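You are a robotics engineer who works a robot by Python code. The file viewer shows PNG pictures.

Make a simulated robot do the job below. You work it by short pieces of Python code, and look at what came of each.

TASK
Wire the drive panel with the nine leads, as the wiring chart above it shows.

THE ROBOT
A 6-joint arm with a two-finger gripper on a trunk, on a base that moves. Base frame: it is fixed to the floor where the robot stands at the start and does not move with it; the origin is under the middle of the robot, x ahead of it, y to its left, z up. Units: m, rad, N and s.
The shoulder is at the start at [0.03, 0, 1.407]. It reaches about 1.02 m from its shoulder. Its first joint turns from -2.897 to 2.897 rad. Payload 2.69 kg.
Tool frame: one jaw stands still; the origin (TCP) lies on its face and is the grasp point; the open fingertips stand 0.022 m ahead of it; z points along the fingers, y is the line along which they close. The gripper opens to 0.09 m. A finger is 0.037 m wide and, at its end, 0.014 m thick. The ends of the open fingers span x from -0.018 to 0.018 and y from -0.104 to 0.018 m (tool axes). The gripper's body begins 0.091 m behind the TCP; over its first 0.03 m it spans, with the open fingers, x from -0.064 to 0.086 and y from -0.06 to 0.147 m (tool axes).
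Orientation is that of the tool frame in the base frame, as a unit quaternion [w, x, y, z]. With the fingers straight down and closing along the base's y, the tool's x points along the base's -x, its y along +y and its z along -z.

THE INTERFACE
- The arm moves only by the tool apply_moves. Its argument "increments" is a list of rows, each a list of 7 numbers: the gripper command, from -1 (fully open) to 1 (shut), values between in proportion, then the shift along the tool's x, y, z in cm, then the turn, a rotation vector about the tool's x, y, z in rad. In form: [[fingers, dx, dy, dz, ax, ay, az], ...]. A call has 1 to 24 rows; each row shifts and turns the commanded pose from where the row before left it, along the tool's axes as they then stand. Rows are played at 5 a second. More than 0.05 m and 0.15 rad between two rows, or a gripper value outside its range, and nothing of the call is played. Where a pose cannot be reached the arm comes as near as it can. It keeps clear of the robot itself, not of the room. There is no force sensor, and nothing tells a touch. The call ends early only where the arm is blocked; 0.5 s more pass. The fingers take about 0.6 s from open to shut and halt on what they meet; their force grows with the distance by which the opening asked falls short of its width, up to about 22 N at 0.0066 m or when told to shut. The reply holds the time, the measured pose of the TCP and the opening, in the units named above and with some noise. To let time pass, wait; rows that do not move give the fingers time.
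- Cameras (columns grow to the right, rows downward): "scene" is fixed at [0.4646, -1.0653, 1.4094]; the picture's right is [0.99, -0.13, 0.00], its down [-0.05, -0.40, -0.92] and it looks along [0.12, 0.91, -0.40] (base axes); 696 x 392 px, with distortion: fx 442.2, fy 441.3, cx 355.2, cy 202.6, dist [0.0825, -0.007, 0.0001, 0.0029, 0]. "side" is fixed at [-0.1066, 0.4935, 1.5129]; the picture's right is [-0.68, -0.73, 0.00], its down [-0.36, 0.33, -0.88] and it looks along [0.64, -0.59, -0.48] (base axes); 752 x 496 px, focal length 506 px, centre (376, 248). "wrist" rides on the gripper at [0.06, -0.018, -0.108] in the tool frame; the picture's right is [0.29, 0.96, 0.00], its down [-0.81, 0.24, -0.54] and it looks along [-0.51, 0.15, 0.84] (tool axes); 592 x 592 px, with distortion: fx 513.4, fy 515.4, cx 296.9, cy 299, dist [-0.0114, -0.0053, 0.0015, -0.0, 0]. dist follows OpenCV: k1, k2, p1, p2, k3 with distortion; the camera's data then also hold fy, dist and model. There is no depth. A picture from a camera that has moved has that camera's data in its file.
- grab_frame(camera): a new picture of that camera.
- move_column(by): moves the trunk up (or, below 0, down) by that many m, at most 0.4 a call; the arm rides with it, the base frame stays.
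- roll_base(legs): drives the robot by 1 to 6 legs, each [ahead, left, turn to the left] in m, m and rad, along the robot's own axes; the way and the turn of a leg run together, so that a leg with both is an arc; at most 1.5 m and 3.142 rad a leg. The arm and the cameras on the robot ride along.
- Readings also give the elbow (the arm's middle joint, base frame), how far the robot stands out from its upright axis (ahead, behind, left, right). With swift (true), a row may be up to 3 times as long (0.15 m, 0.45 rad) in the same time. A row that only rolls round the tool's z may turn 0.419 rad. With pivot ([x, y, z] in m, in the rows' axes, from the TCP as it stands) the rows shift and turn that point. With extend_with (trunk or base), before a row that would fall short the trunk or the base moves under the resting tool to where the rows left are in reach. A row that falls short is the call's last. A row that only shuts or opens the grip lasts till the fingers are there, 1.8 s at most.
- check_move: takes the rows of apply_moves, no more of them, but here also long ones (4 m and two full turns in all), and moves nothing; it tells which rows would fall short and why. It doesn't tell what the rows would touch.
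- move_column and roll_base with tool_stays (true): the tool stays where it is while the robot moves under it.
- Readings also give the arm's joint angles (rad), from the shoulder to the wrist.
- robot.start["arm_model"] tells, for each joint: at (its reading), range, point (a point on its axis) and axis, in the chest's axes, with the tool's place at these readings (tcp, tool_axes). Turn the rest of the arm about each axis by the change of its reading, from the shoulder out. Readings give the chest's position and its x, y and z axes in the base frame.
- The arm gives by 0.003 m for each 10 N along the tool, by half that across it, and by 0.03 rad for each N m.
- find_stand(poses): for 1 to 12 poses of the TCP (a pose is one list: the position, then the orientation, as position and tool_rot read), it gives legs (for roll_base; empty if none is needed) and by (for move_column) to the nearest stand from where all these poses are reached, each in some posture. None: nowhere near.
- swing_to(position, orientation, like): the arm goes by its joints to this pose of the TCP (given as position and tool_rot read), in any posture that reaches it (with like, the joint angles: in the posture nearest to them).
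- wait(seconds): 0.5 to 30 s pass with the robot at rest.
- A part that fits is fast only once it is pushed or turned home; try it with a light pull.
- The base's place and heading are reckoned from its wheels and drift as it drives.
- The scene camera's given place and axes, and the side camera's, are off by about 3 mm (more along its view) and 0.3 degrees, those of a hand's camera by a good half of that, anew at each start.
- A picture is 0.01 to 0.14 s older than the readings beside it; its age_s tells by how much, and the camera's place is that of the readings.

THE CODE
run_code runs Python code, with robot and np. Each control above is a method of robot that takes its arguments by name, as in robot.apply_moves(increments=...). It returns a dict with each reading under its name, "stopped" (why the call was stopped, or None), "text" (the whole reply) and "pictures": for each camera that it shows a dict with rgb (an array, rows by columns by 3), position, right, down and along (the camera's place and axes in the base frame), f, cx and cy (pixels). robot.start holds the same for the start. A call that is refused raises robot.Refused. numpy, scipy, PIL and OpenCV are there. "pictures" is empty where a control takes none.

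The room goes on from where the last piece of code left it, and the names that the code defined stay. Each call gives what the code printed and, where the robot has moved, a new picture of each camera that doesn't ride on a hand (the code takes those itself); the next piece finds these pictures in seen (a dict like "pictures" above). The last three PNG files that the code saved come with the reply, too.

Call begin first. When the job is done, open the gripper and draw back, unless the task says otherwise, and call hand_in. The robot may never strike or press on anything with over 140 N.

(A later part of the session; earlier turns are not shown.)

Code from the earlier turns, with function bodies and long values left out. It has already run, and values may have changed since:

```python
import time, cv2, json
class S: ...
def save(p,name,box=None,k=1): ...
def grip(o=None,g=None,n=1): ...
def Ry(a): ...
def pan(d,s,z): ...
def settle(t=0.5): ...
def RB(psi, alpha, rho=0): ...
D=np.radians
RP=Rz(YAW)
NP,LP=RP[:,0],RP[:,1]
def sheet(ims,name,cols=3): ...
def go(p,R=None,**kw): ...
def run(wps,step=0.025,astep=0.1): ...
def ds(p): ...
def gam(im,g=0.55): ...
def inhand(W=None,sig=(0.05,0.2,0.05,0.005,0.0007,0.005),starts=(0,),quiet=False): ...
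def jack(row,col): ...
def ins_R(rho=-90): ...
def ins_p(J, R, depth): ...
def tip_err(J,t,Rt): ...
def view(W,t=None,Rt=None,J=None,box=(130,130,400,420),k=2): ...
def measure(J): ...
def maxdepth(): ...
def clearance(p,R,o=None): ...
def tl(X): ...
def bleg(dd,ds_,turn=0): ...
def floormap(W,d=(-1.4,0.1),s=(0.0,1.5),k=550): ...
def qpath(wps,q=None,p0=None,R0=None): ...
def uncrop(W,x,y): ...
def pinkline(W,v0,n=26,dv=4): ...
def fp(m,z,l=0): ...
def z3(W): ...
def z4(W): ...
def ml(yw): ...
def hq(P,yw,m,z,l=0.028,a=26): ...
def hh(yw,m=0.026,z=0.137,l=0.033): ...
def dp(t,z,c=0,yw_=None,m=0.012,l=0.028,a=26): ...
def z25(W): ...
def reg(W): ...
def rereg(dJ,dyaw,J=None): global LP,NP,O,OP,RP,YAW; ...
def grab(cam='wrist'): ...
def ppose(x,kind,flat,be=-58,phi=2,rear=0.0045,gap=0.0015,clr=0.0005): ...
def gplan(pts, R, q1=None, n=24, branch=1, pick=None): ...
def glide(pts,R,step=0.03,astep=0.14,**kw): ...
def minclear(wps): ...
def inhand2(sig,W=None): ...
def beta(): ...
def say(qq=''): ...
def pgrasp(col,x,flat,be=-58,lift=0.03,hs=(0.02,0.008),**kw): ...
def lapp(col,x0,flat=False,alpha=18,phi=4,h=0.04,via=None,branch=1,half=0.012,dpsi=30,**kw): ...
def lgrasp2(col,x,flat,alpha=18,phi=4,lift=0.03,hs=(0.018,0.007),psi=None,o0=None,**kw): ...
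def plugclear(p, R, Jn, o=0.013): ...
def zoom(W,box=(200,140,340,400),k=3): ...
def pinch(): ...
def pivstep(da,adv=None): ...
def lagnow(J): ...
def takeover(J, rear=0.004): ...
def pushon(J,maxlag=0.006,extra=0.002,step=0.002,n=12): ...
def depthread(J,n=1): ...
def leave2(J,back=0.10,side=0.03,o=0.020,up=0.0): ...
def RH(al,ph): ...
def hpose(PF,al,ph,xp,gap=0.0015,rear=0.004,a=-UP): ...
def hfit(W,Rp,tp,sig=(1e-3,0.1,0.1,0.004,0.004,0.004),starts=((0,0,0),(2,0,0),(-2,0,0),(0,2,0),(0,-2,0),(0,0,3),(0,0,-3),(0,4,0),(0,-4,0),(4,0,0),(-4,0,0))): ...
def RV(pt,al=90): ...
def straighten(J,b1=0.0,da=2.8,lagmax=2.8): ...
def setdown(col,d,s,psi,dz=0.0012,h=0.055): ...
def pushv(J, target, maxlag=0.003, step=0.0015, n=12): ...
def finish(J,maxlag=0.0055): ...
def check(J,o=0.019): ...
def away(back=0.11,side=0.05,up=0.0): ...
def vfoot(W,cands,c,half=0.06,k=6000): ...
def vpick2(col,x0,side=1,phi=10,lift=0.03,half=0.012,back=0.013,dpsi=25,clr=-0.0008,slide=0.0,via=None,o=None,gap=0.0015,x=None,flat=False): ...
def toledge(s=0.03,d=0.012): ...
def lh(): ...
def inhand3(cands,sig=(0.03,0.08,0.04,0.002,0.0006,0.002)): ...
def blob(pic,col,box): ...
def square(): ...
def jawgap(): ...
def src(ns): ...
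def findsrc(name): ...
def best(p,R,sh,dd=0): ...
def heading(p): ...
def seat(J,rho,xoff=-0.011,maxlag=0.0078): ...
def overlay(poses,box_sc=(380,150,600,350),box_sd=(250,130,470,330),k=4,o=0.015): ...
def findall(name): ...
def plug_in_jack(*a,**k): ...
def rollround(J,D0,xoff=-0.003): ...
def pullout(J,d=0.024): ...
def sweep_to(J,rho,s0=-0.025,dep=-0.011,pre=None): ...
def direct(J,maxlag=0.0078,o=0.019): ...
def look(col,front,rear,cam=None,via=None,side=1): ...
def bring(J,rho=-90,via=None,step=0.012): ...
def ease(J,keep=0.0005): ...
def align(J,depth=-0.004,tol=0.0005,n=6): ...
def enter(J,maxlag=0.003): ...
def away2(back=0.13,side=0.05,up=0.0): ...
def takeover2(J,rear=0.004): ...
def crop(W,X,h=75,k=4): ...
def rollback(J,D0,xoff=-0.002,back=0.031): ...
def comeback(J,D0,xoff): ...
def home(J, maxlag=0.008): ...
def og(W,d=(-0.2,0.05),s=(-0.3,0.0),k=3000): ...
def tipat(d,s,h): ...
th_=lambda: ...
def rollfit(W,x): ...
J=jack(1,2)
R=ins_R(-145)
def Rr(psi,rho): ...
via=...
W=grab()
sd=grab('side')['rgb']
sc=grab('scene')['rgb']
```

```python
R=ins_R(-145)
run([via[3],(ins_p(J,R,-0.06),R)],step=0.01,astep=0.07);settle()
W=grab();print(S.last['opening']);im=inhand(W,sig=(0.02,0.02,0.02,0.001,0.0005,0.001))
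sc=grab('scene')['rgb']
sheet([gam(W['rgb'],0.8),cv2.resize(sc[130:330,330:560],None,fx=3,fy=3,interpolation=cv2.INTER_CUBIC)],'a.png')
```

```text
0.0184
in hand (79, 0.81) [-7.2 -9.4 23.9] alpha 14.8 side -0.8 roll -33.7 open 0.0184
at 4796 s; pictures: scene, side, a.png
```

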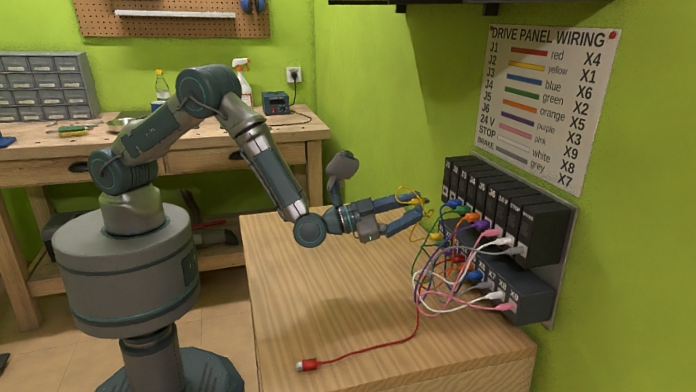

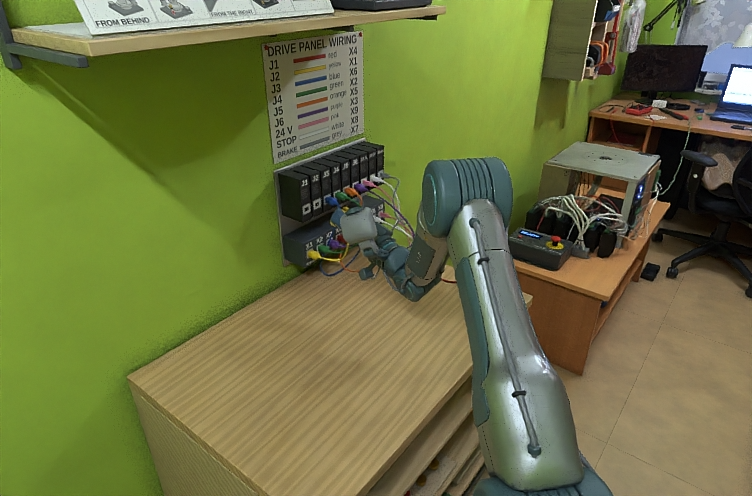

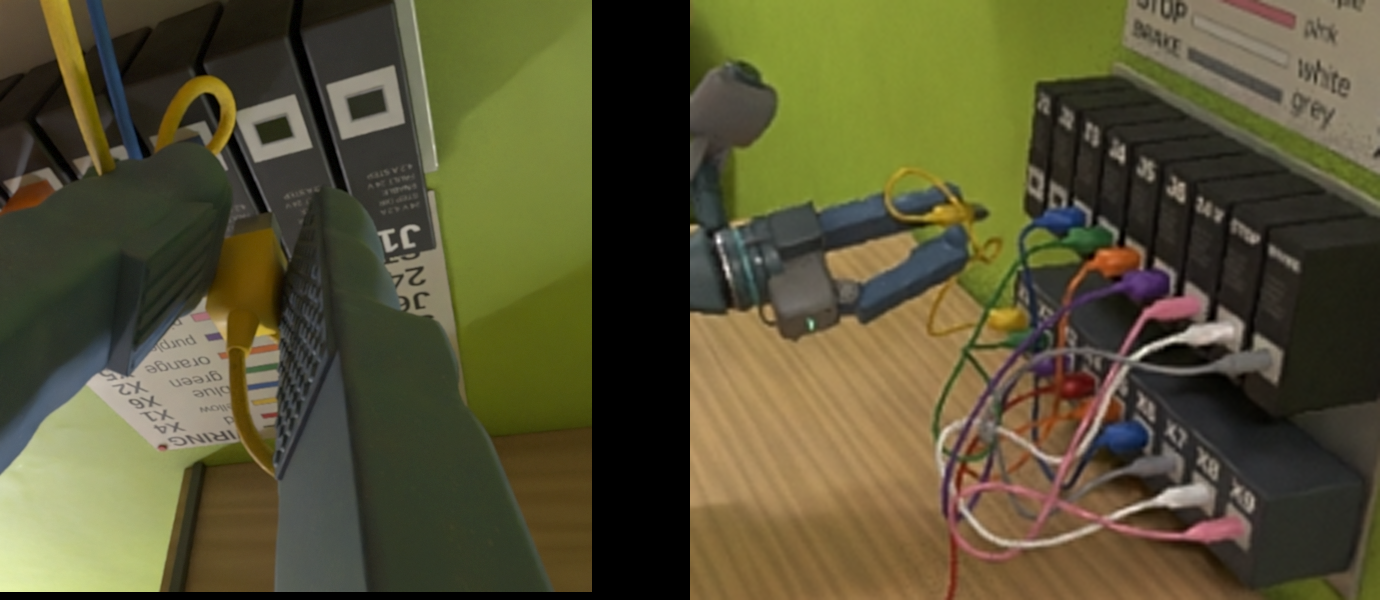

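```python
R=ins_R(-145)
go(ins_p(J,R,-0.035),R,step=0.006,astep=0.04);settle()
W1=grab();sc1=grab('scene')['rgb']
go(ins_p(J,R,-0.02),R,step=0.005,astep=0.04);settle()
im=inhand(sig=(0.012,0.012,0.012,0.0005,0.0004,0.0004));print('maxdepth %.1f'%(maxdepth()*1000))
try: e=measure(J)
except Exception as ex: print('err',ex)
sc=grab('scene')['rgb']
sheet([gam(W1['rgb'],0.7),gam(S.W['rgb'],0.7),cv2.resize(sc[160:290,380:510],None,fx=4.5,fy=4.5,interpolation=cv2.INTER_CUBIC)],'a.png')
```

```text
in hand (74, 0.76) [-7.2 -9.6 23.8] alpha 14.1 side -0.6 roll -33.6 open 0.0184
maxdepth 8.6
tip (in,left,up) mm [-18.65   0.96  -1.99] axis yaw -0.1 pitch 0.3 n 39 read [-19.   -0.8  -3.1]
at 4800 s; pictures: scene, side, a.png
```

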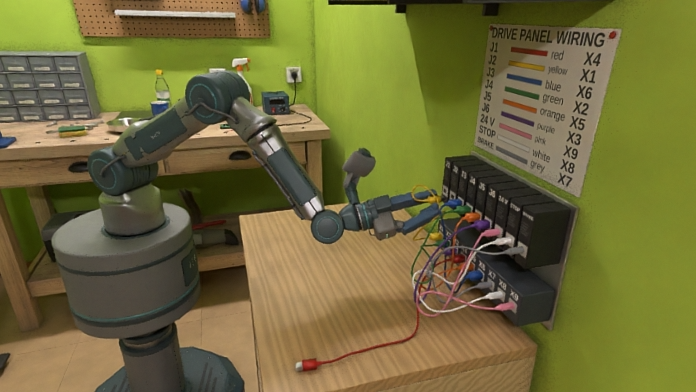

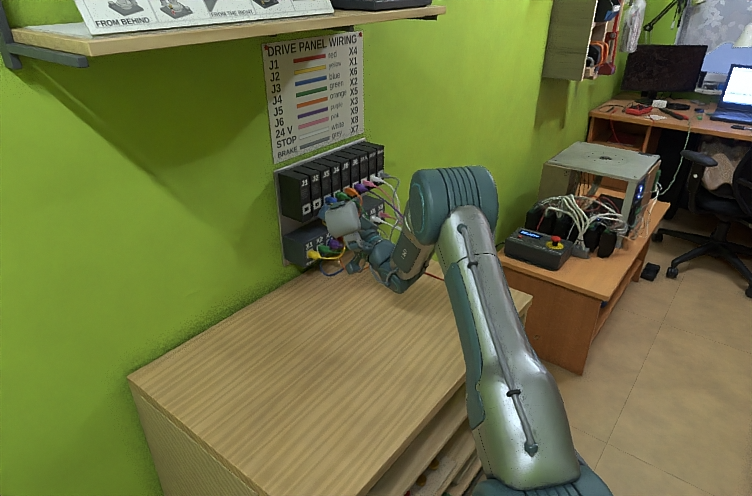

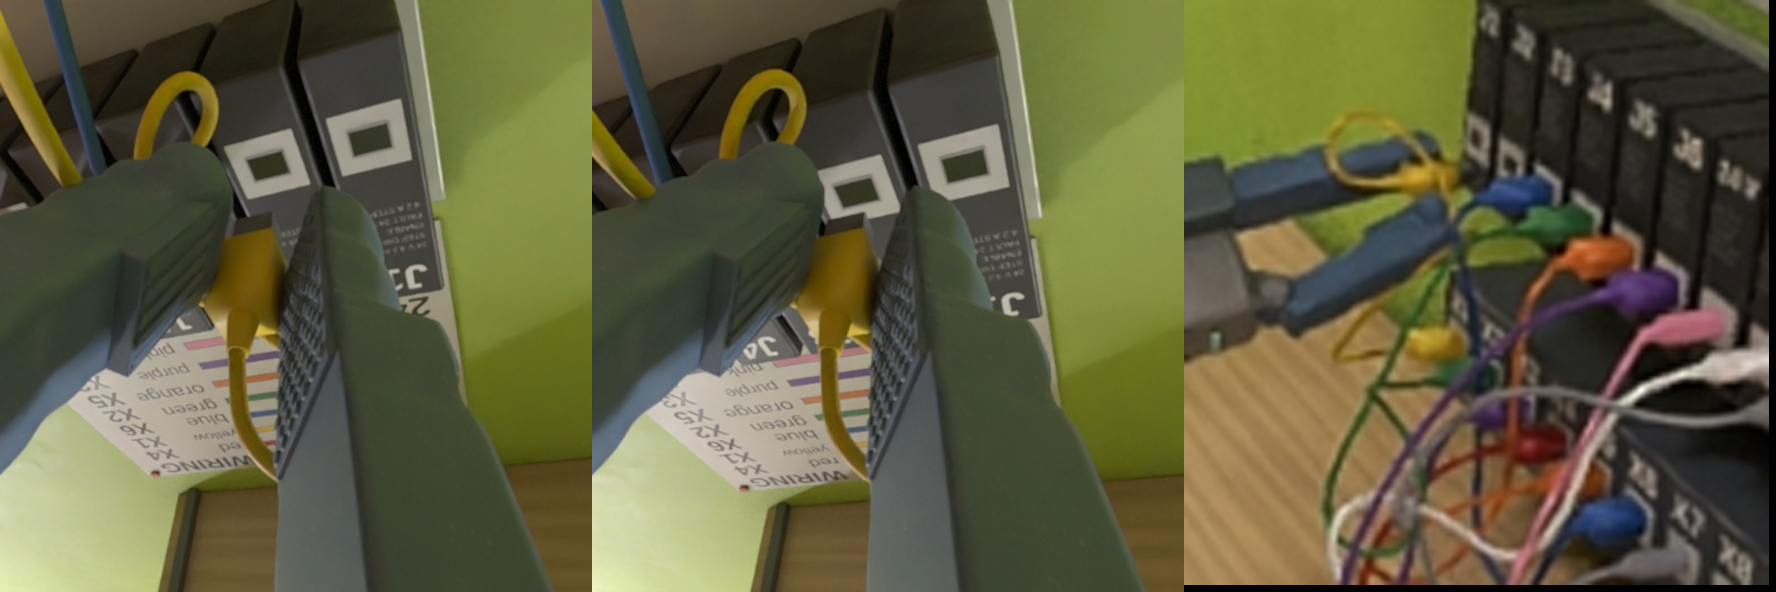

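```python
R=ins_R(-145);off=S.cp-S.t
e=tip_err(J,S.t,S.Rt);go(S.cp+NP*(-0.007-e[0])-RP@(e*[0,1,1]),R,step=0.004,astep=0.03);settle()
im=inhand(sig=(0.012,0.012,0.012,0.0005,0.0004,0.0004));e=measure(J)
print('plug axes in panel',((S.Rt@S.Rh).T@RP).round(3))
sc=grab('scene')['rgb']
sheet([gam(im,0.7),view(S.W,S.t,S.Rt,J),cv2.resize(sc[160:260,400:500],None,fx=5.5,fy=5.5,interpolation=cv2.INTER_CUBIC)],'a.png')
```

```text
in hand (80, 0.83) [-7.2 -9.5 23.9] alpha 14.7 side -0.5 roll -33.4 open 0.018
tip (in,left,up) mm [-7.13  0.18 -1.32] axis yaw 0.3 pitch -0.9 n 31 read [-7.9 -0.9 -1.3]
plug axes in panel [[ 1.     0.005 -0.016]
 [-0.016  0.011 -1.   ]
 [-0.004  1.     0.011]]
at 4802 s; pictures: scene, side, a.png
```

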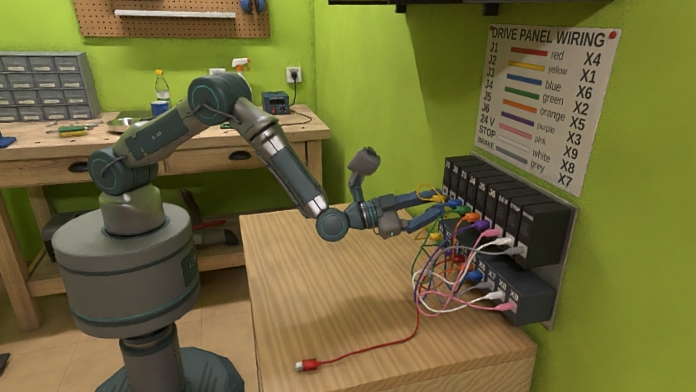

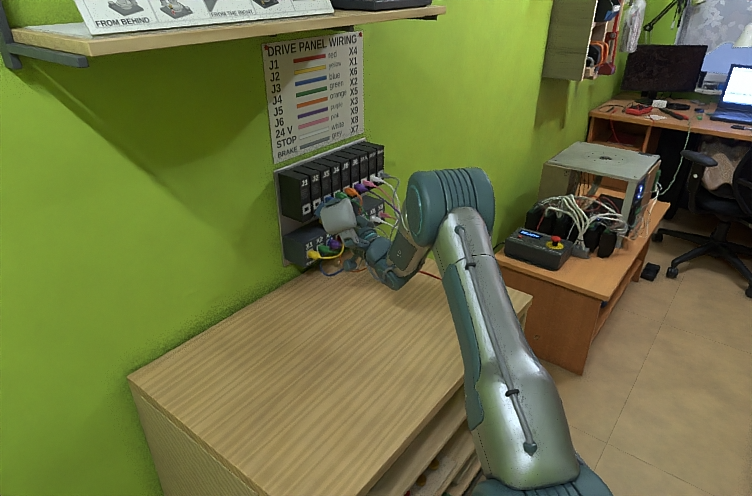

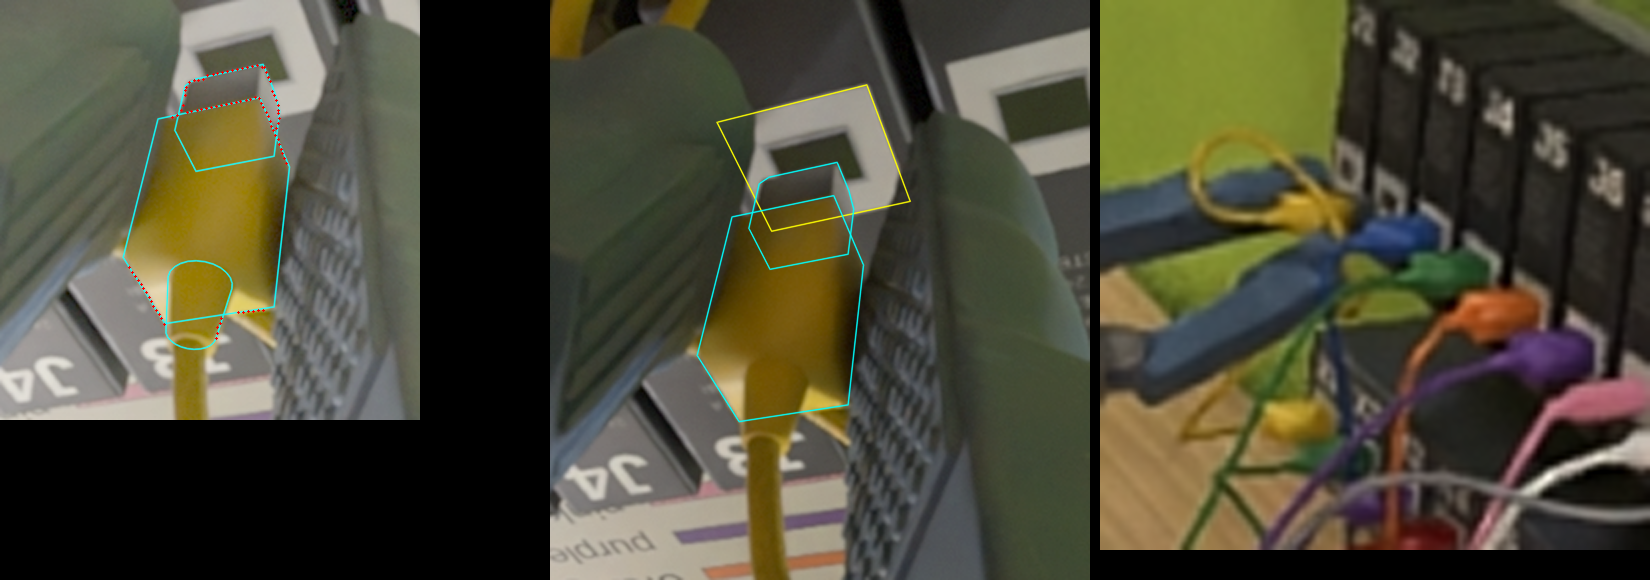

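```python
e=enter(J);print(e,S.last['opening'])
sc=grab('scene')['rgb'];save(cv2.resize(sc[160:260,400:500],None,fx=6,fy=6,interpolation=cv2.INTER_CUBIC),'b.png')
```

```text
tip (in,left,up) mm [-5.92 -0.12 -0.15] axis yaw 0.3 pitch -0.9 n 31 read [-6.8 -1.4  0.5]
tip (in,left,up) mm [-3.23  0.01  0.09] axis yaw 0.3 pitch -0.9 n 29 read [-4.  -2.3  0.5]
tip (in,left,up) mm [-3.2   0.02  0.12] axis yaw 0.3 pitch -0.9 n 29 read [-4.  -2.3  0.5]
-1.0(-0.6 0.3) lag -0.5 | 0.2(-0.9 0.4) lag -0.2 | 0.6(0.1 0.5) lag 0.8 | 1.8(-0.2 0.7) lag 0.9 | 3.1(0.1 0.4) lag 1.1 | 4.5(-0.0 0.4) lag 1.2 | 6.0(-0.0 0.3) lag 1.1 | 7.3(-0.1 0.3) lag 1.4 open 0.018
target 7.5 jaw gap 1.4
[ 0.0073 -0.0001  0.0003] 0.018
at 4812 s; pictures: scene, side, a.png, b.png
```

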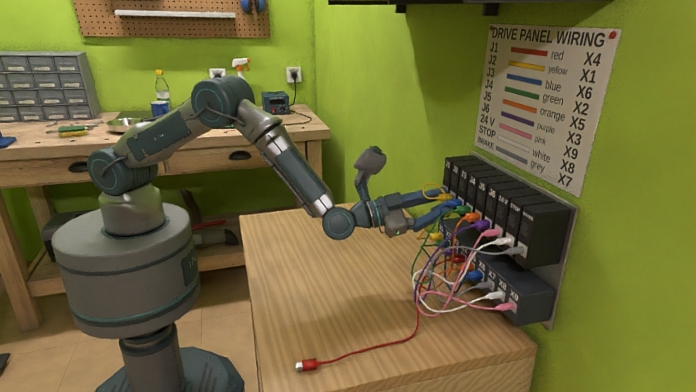

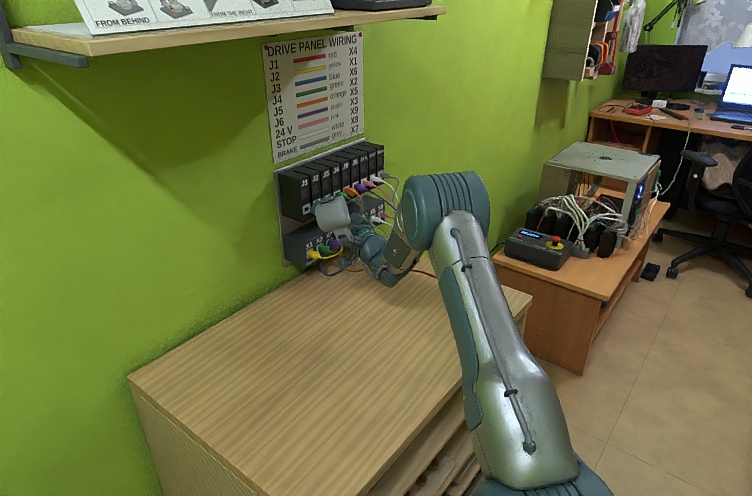

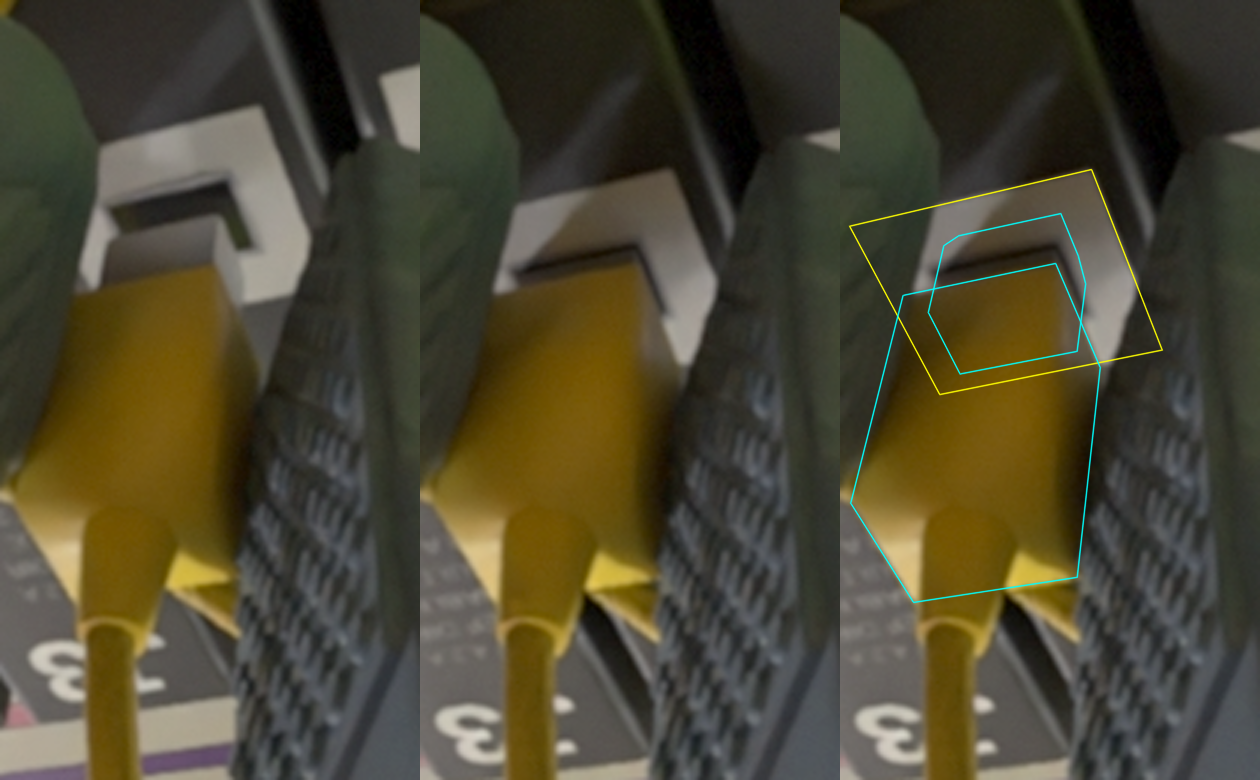

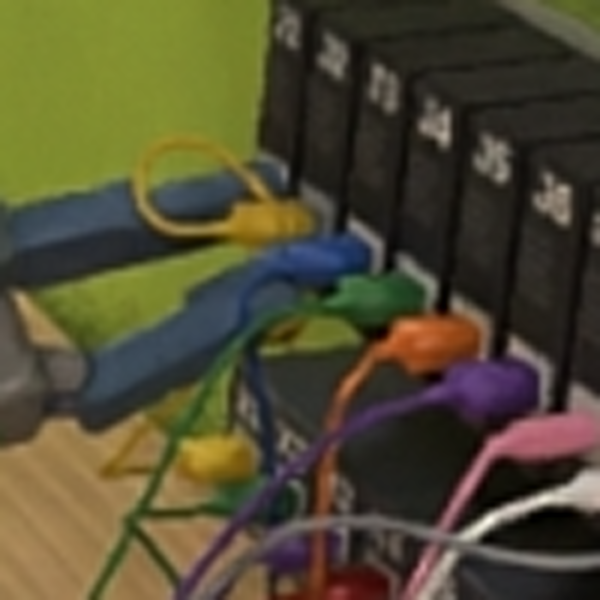

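```python
D0=0.0073-0.001
ease(J,0.0012);measure(J)
off=S.cp-S.t;off-=NP*min(max(off@NP,0),0.0015);print('off',off@RP)
old=(S.Rh.copy(),S.th.copy())
grip(0.0235,n=3)
S.Rh=Ry(-D(beta()))@S.Rh;S.th=np.array([-0.008,-0.0095,0.0254]);print(beta(),S.Rh.round(2))
R=ins_R(-145);S.Jg=J+R[:,1]*0.0007
go(ins_p(S.Jg,R,D0)+R[:,1]*0.0005+off,R,step=0.004,astep=0.04)
align(S.Jg,depth=D0,tol=0.0009,n=3)
dep,R_,t_,im0=plug_in_jack(S.W,S.t,S.Rt,J,D0,starts=[(0,0,0),(0,3,0),(0,0,-1.5),(0,3,1.5)])
sc=grab('scene')['rgb']
sheet([gam(im0,0.7),gam(S.W['rgb'],0.7),cv2.resize(sc[160:260,400:500],None,fx=5.5,fy=5.5,interpolation=cv2.INTER_CUBIC)],'a.png')
```

```text
side load [0.  0.8 3.4]
tip (in,left,up) mm [ 7.57 -0.16  0.23] axis yaw 0.2 pitch -0.5 n 21 read [ 6.6 -1.8 -0.6]
off [-0.     -0.001   0.0004]
1.7423583803442903e-15 [[ 0.    0.84  0.55]
 [-0.01 -0.55  0.83]
 [ 1.   -0.01  0.01]]
tip (in,left,up) mm [ 9.09  1.39 -0.52] axis yaw 0.2 pitch -0.6 n 23 read [ 8.5  1.  -0.3]
tip (in,left,up) mm [ 7.    0.07 -0.32] axis yaw 0.2 pitch -0.6 n 26 read [ 6.4 -1.3 -0.4]
plug in jack (43, 0.44) depth 5.6 yaw 1.2 pitch 3.5 in tool [ -7.6 -10.7  24. ] beta -2.9 side 2.6
at 4822 s; pictures: scene, side, a.png
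```

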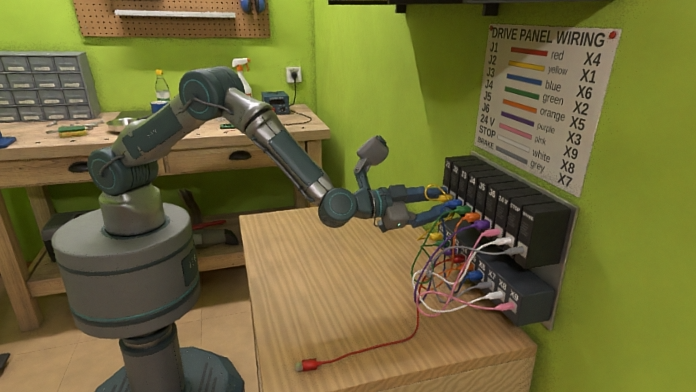

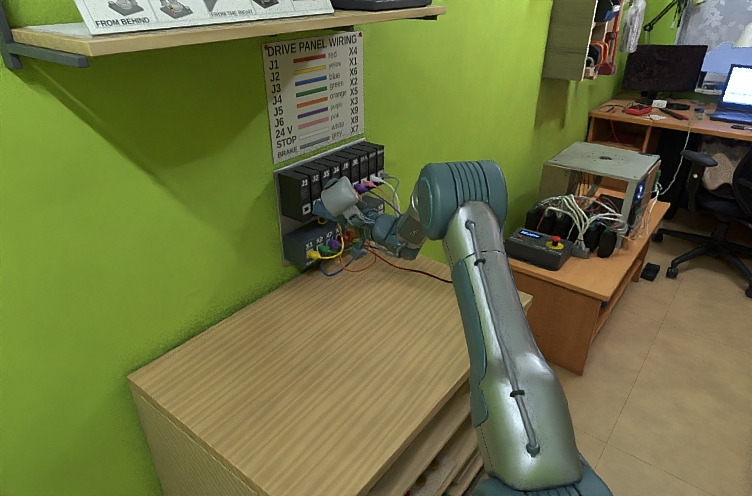

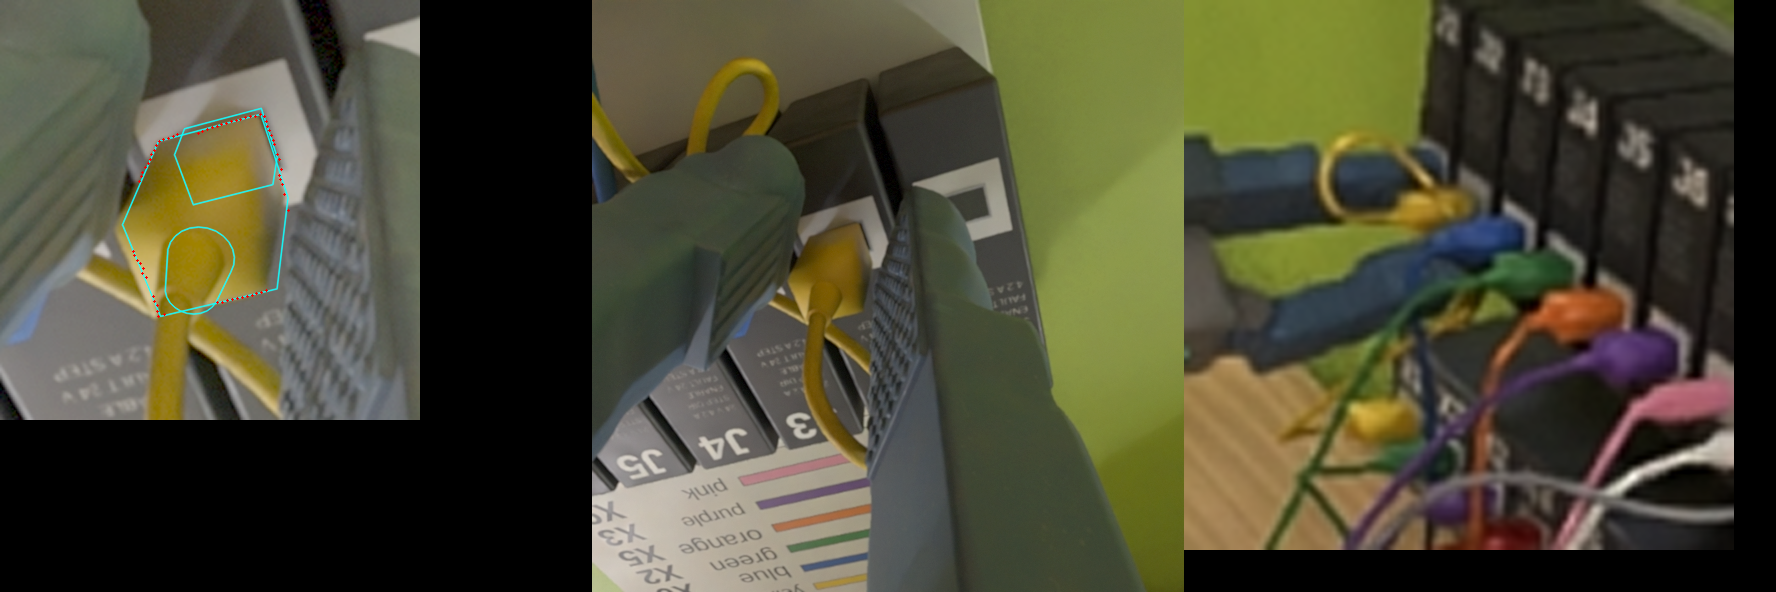

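```python
takeover2(J,rear=0.0042)
z0=zoom(grab())
home(J,0.0078)
sheet([z0,zoom(S.W),gam(S.W['rgb'],0.7)],'a.png')
```

```text
dz -0.8 dy -0.7
opening 0.0179 beta -2.9 maxdepth 15.3
side load [-0.  -0.6  2.1]
tip (in,left,up) mm [ 4.72  0.03 -0.51] axis yaw -0.5 pitch -0.2 n 23 read [ 3.7 -1.3 -0.8]
4.7(0.0 -0.5) lag 0.7 | 5.4(-0.1 -0.5) lag 1.6 | 5.9(-0.3 -0.6) lag 3.0 | 6.8(-0.3 -0.5) lag 3.6 | 9.4(-0.3 -0.6) lag 3.0 | 10.5(-0.3 -0.7) lag 3.7 | 10.6(-0.3 -0.6) lag 5.4 | 10.7(-0.4 -0.6) lag 7.0 | 11.0(-0.3 -0.5) lag 8.6 | 10.9(-0.3 -0.4) lag 10.4 open 0.0179 jaw 4.3
at 4836 s; pictures: scene, side, a.png
```

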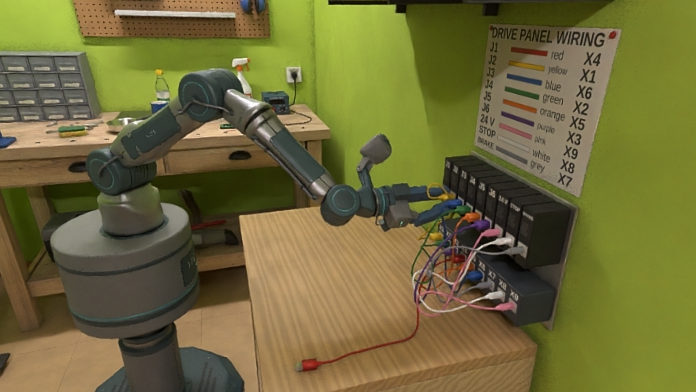

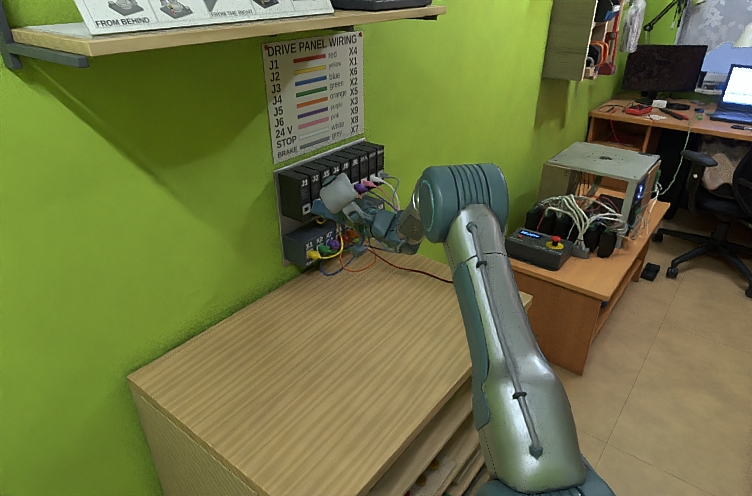

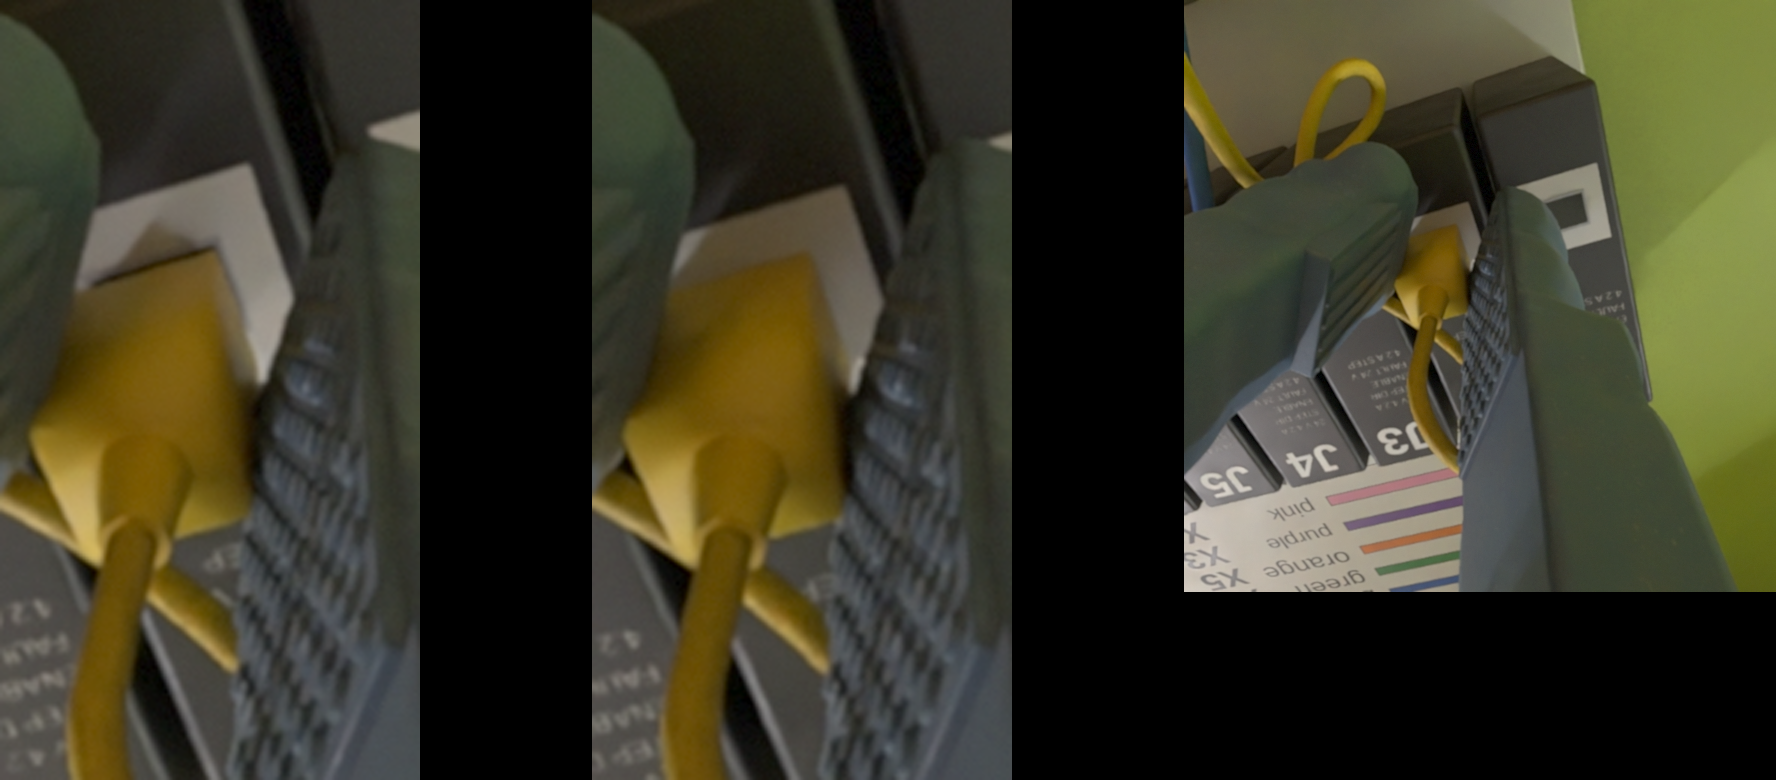

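```python
dep=check(J,0.025)
sc=grab('scene')['rgb']
sheet([gam(S.im,0.7),gam(S.W['rgb'],0.7),cv2.resize(sc[160:260,400:500],None,fx=5.5,fy=5.5,interpolation=cv2.INTER_CUBIC)],'a.png')
```

```text
plug in jack (86, 0.9) depth 13.3 yaw 1.3 pitch -0.3 in tool [ -9.1 -10.8  26.8] beta -1.9 side 0.8
at 4839 s; pictures: scene, side, a.png
```

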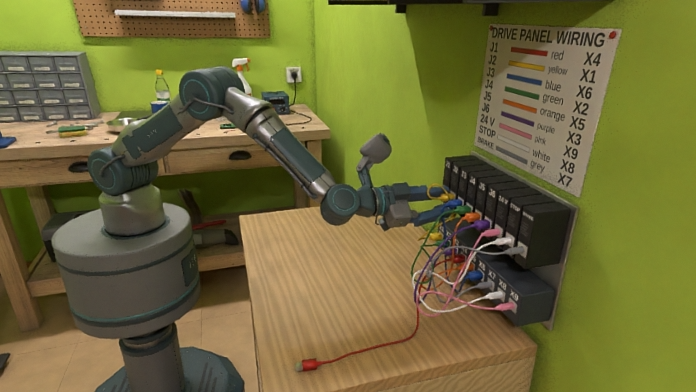

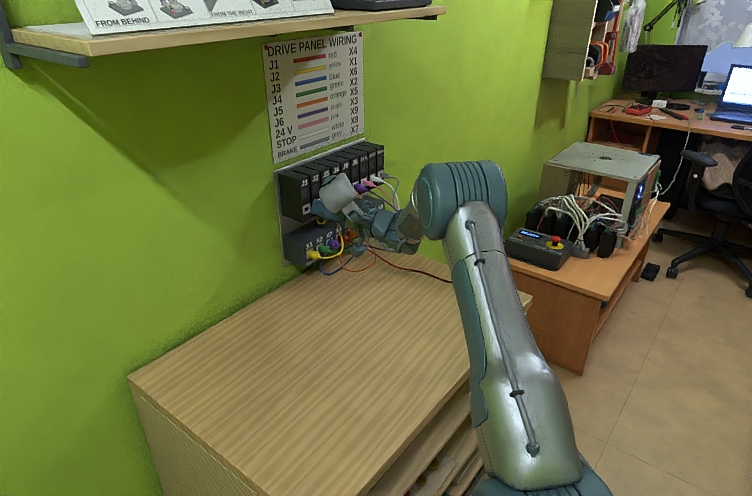

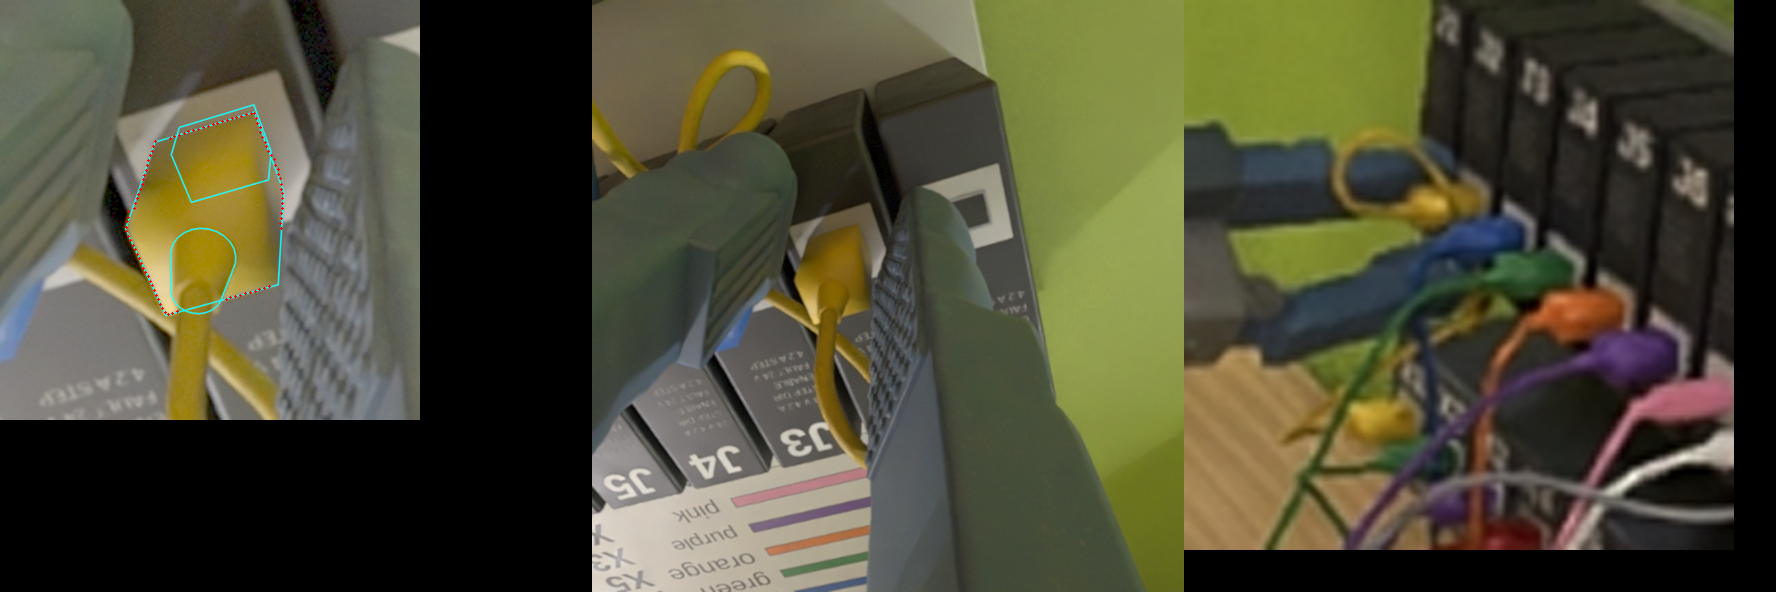

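```python
S.pen=0.012
go(S.cp-NP*0.025+S.cR[:,0]*0.002,step=0.005);settle();W1=grab()
go(S.cp-NP*0.035+S.cR[:,0]*0.004,step=0.006);settle();W2=grab()
S.pen=0.004
sc=grab('scene')['rgb']
sheet([gam(W1['rgb'],0.7),gam(W2['rgb'],0.7),cv2.resize(sc[160:260,390:490],None,fx=5.5,fy=5.5,interpolation=cv2.INTER_CUBIC)],'a.png')
```

```text
at 4844 s; pictures: scene, side, a.png
```

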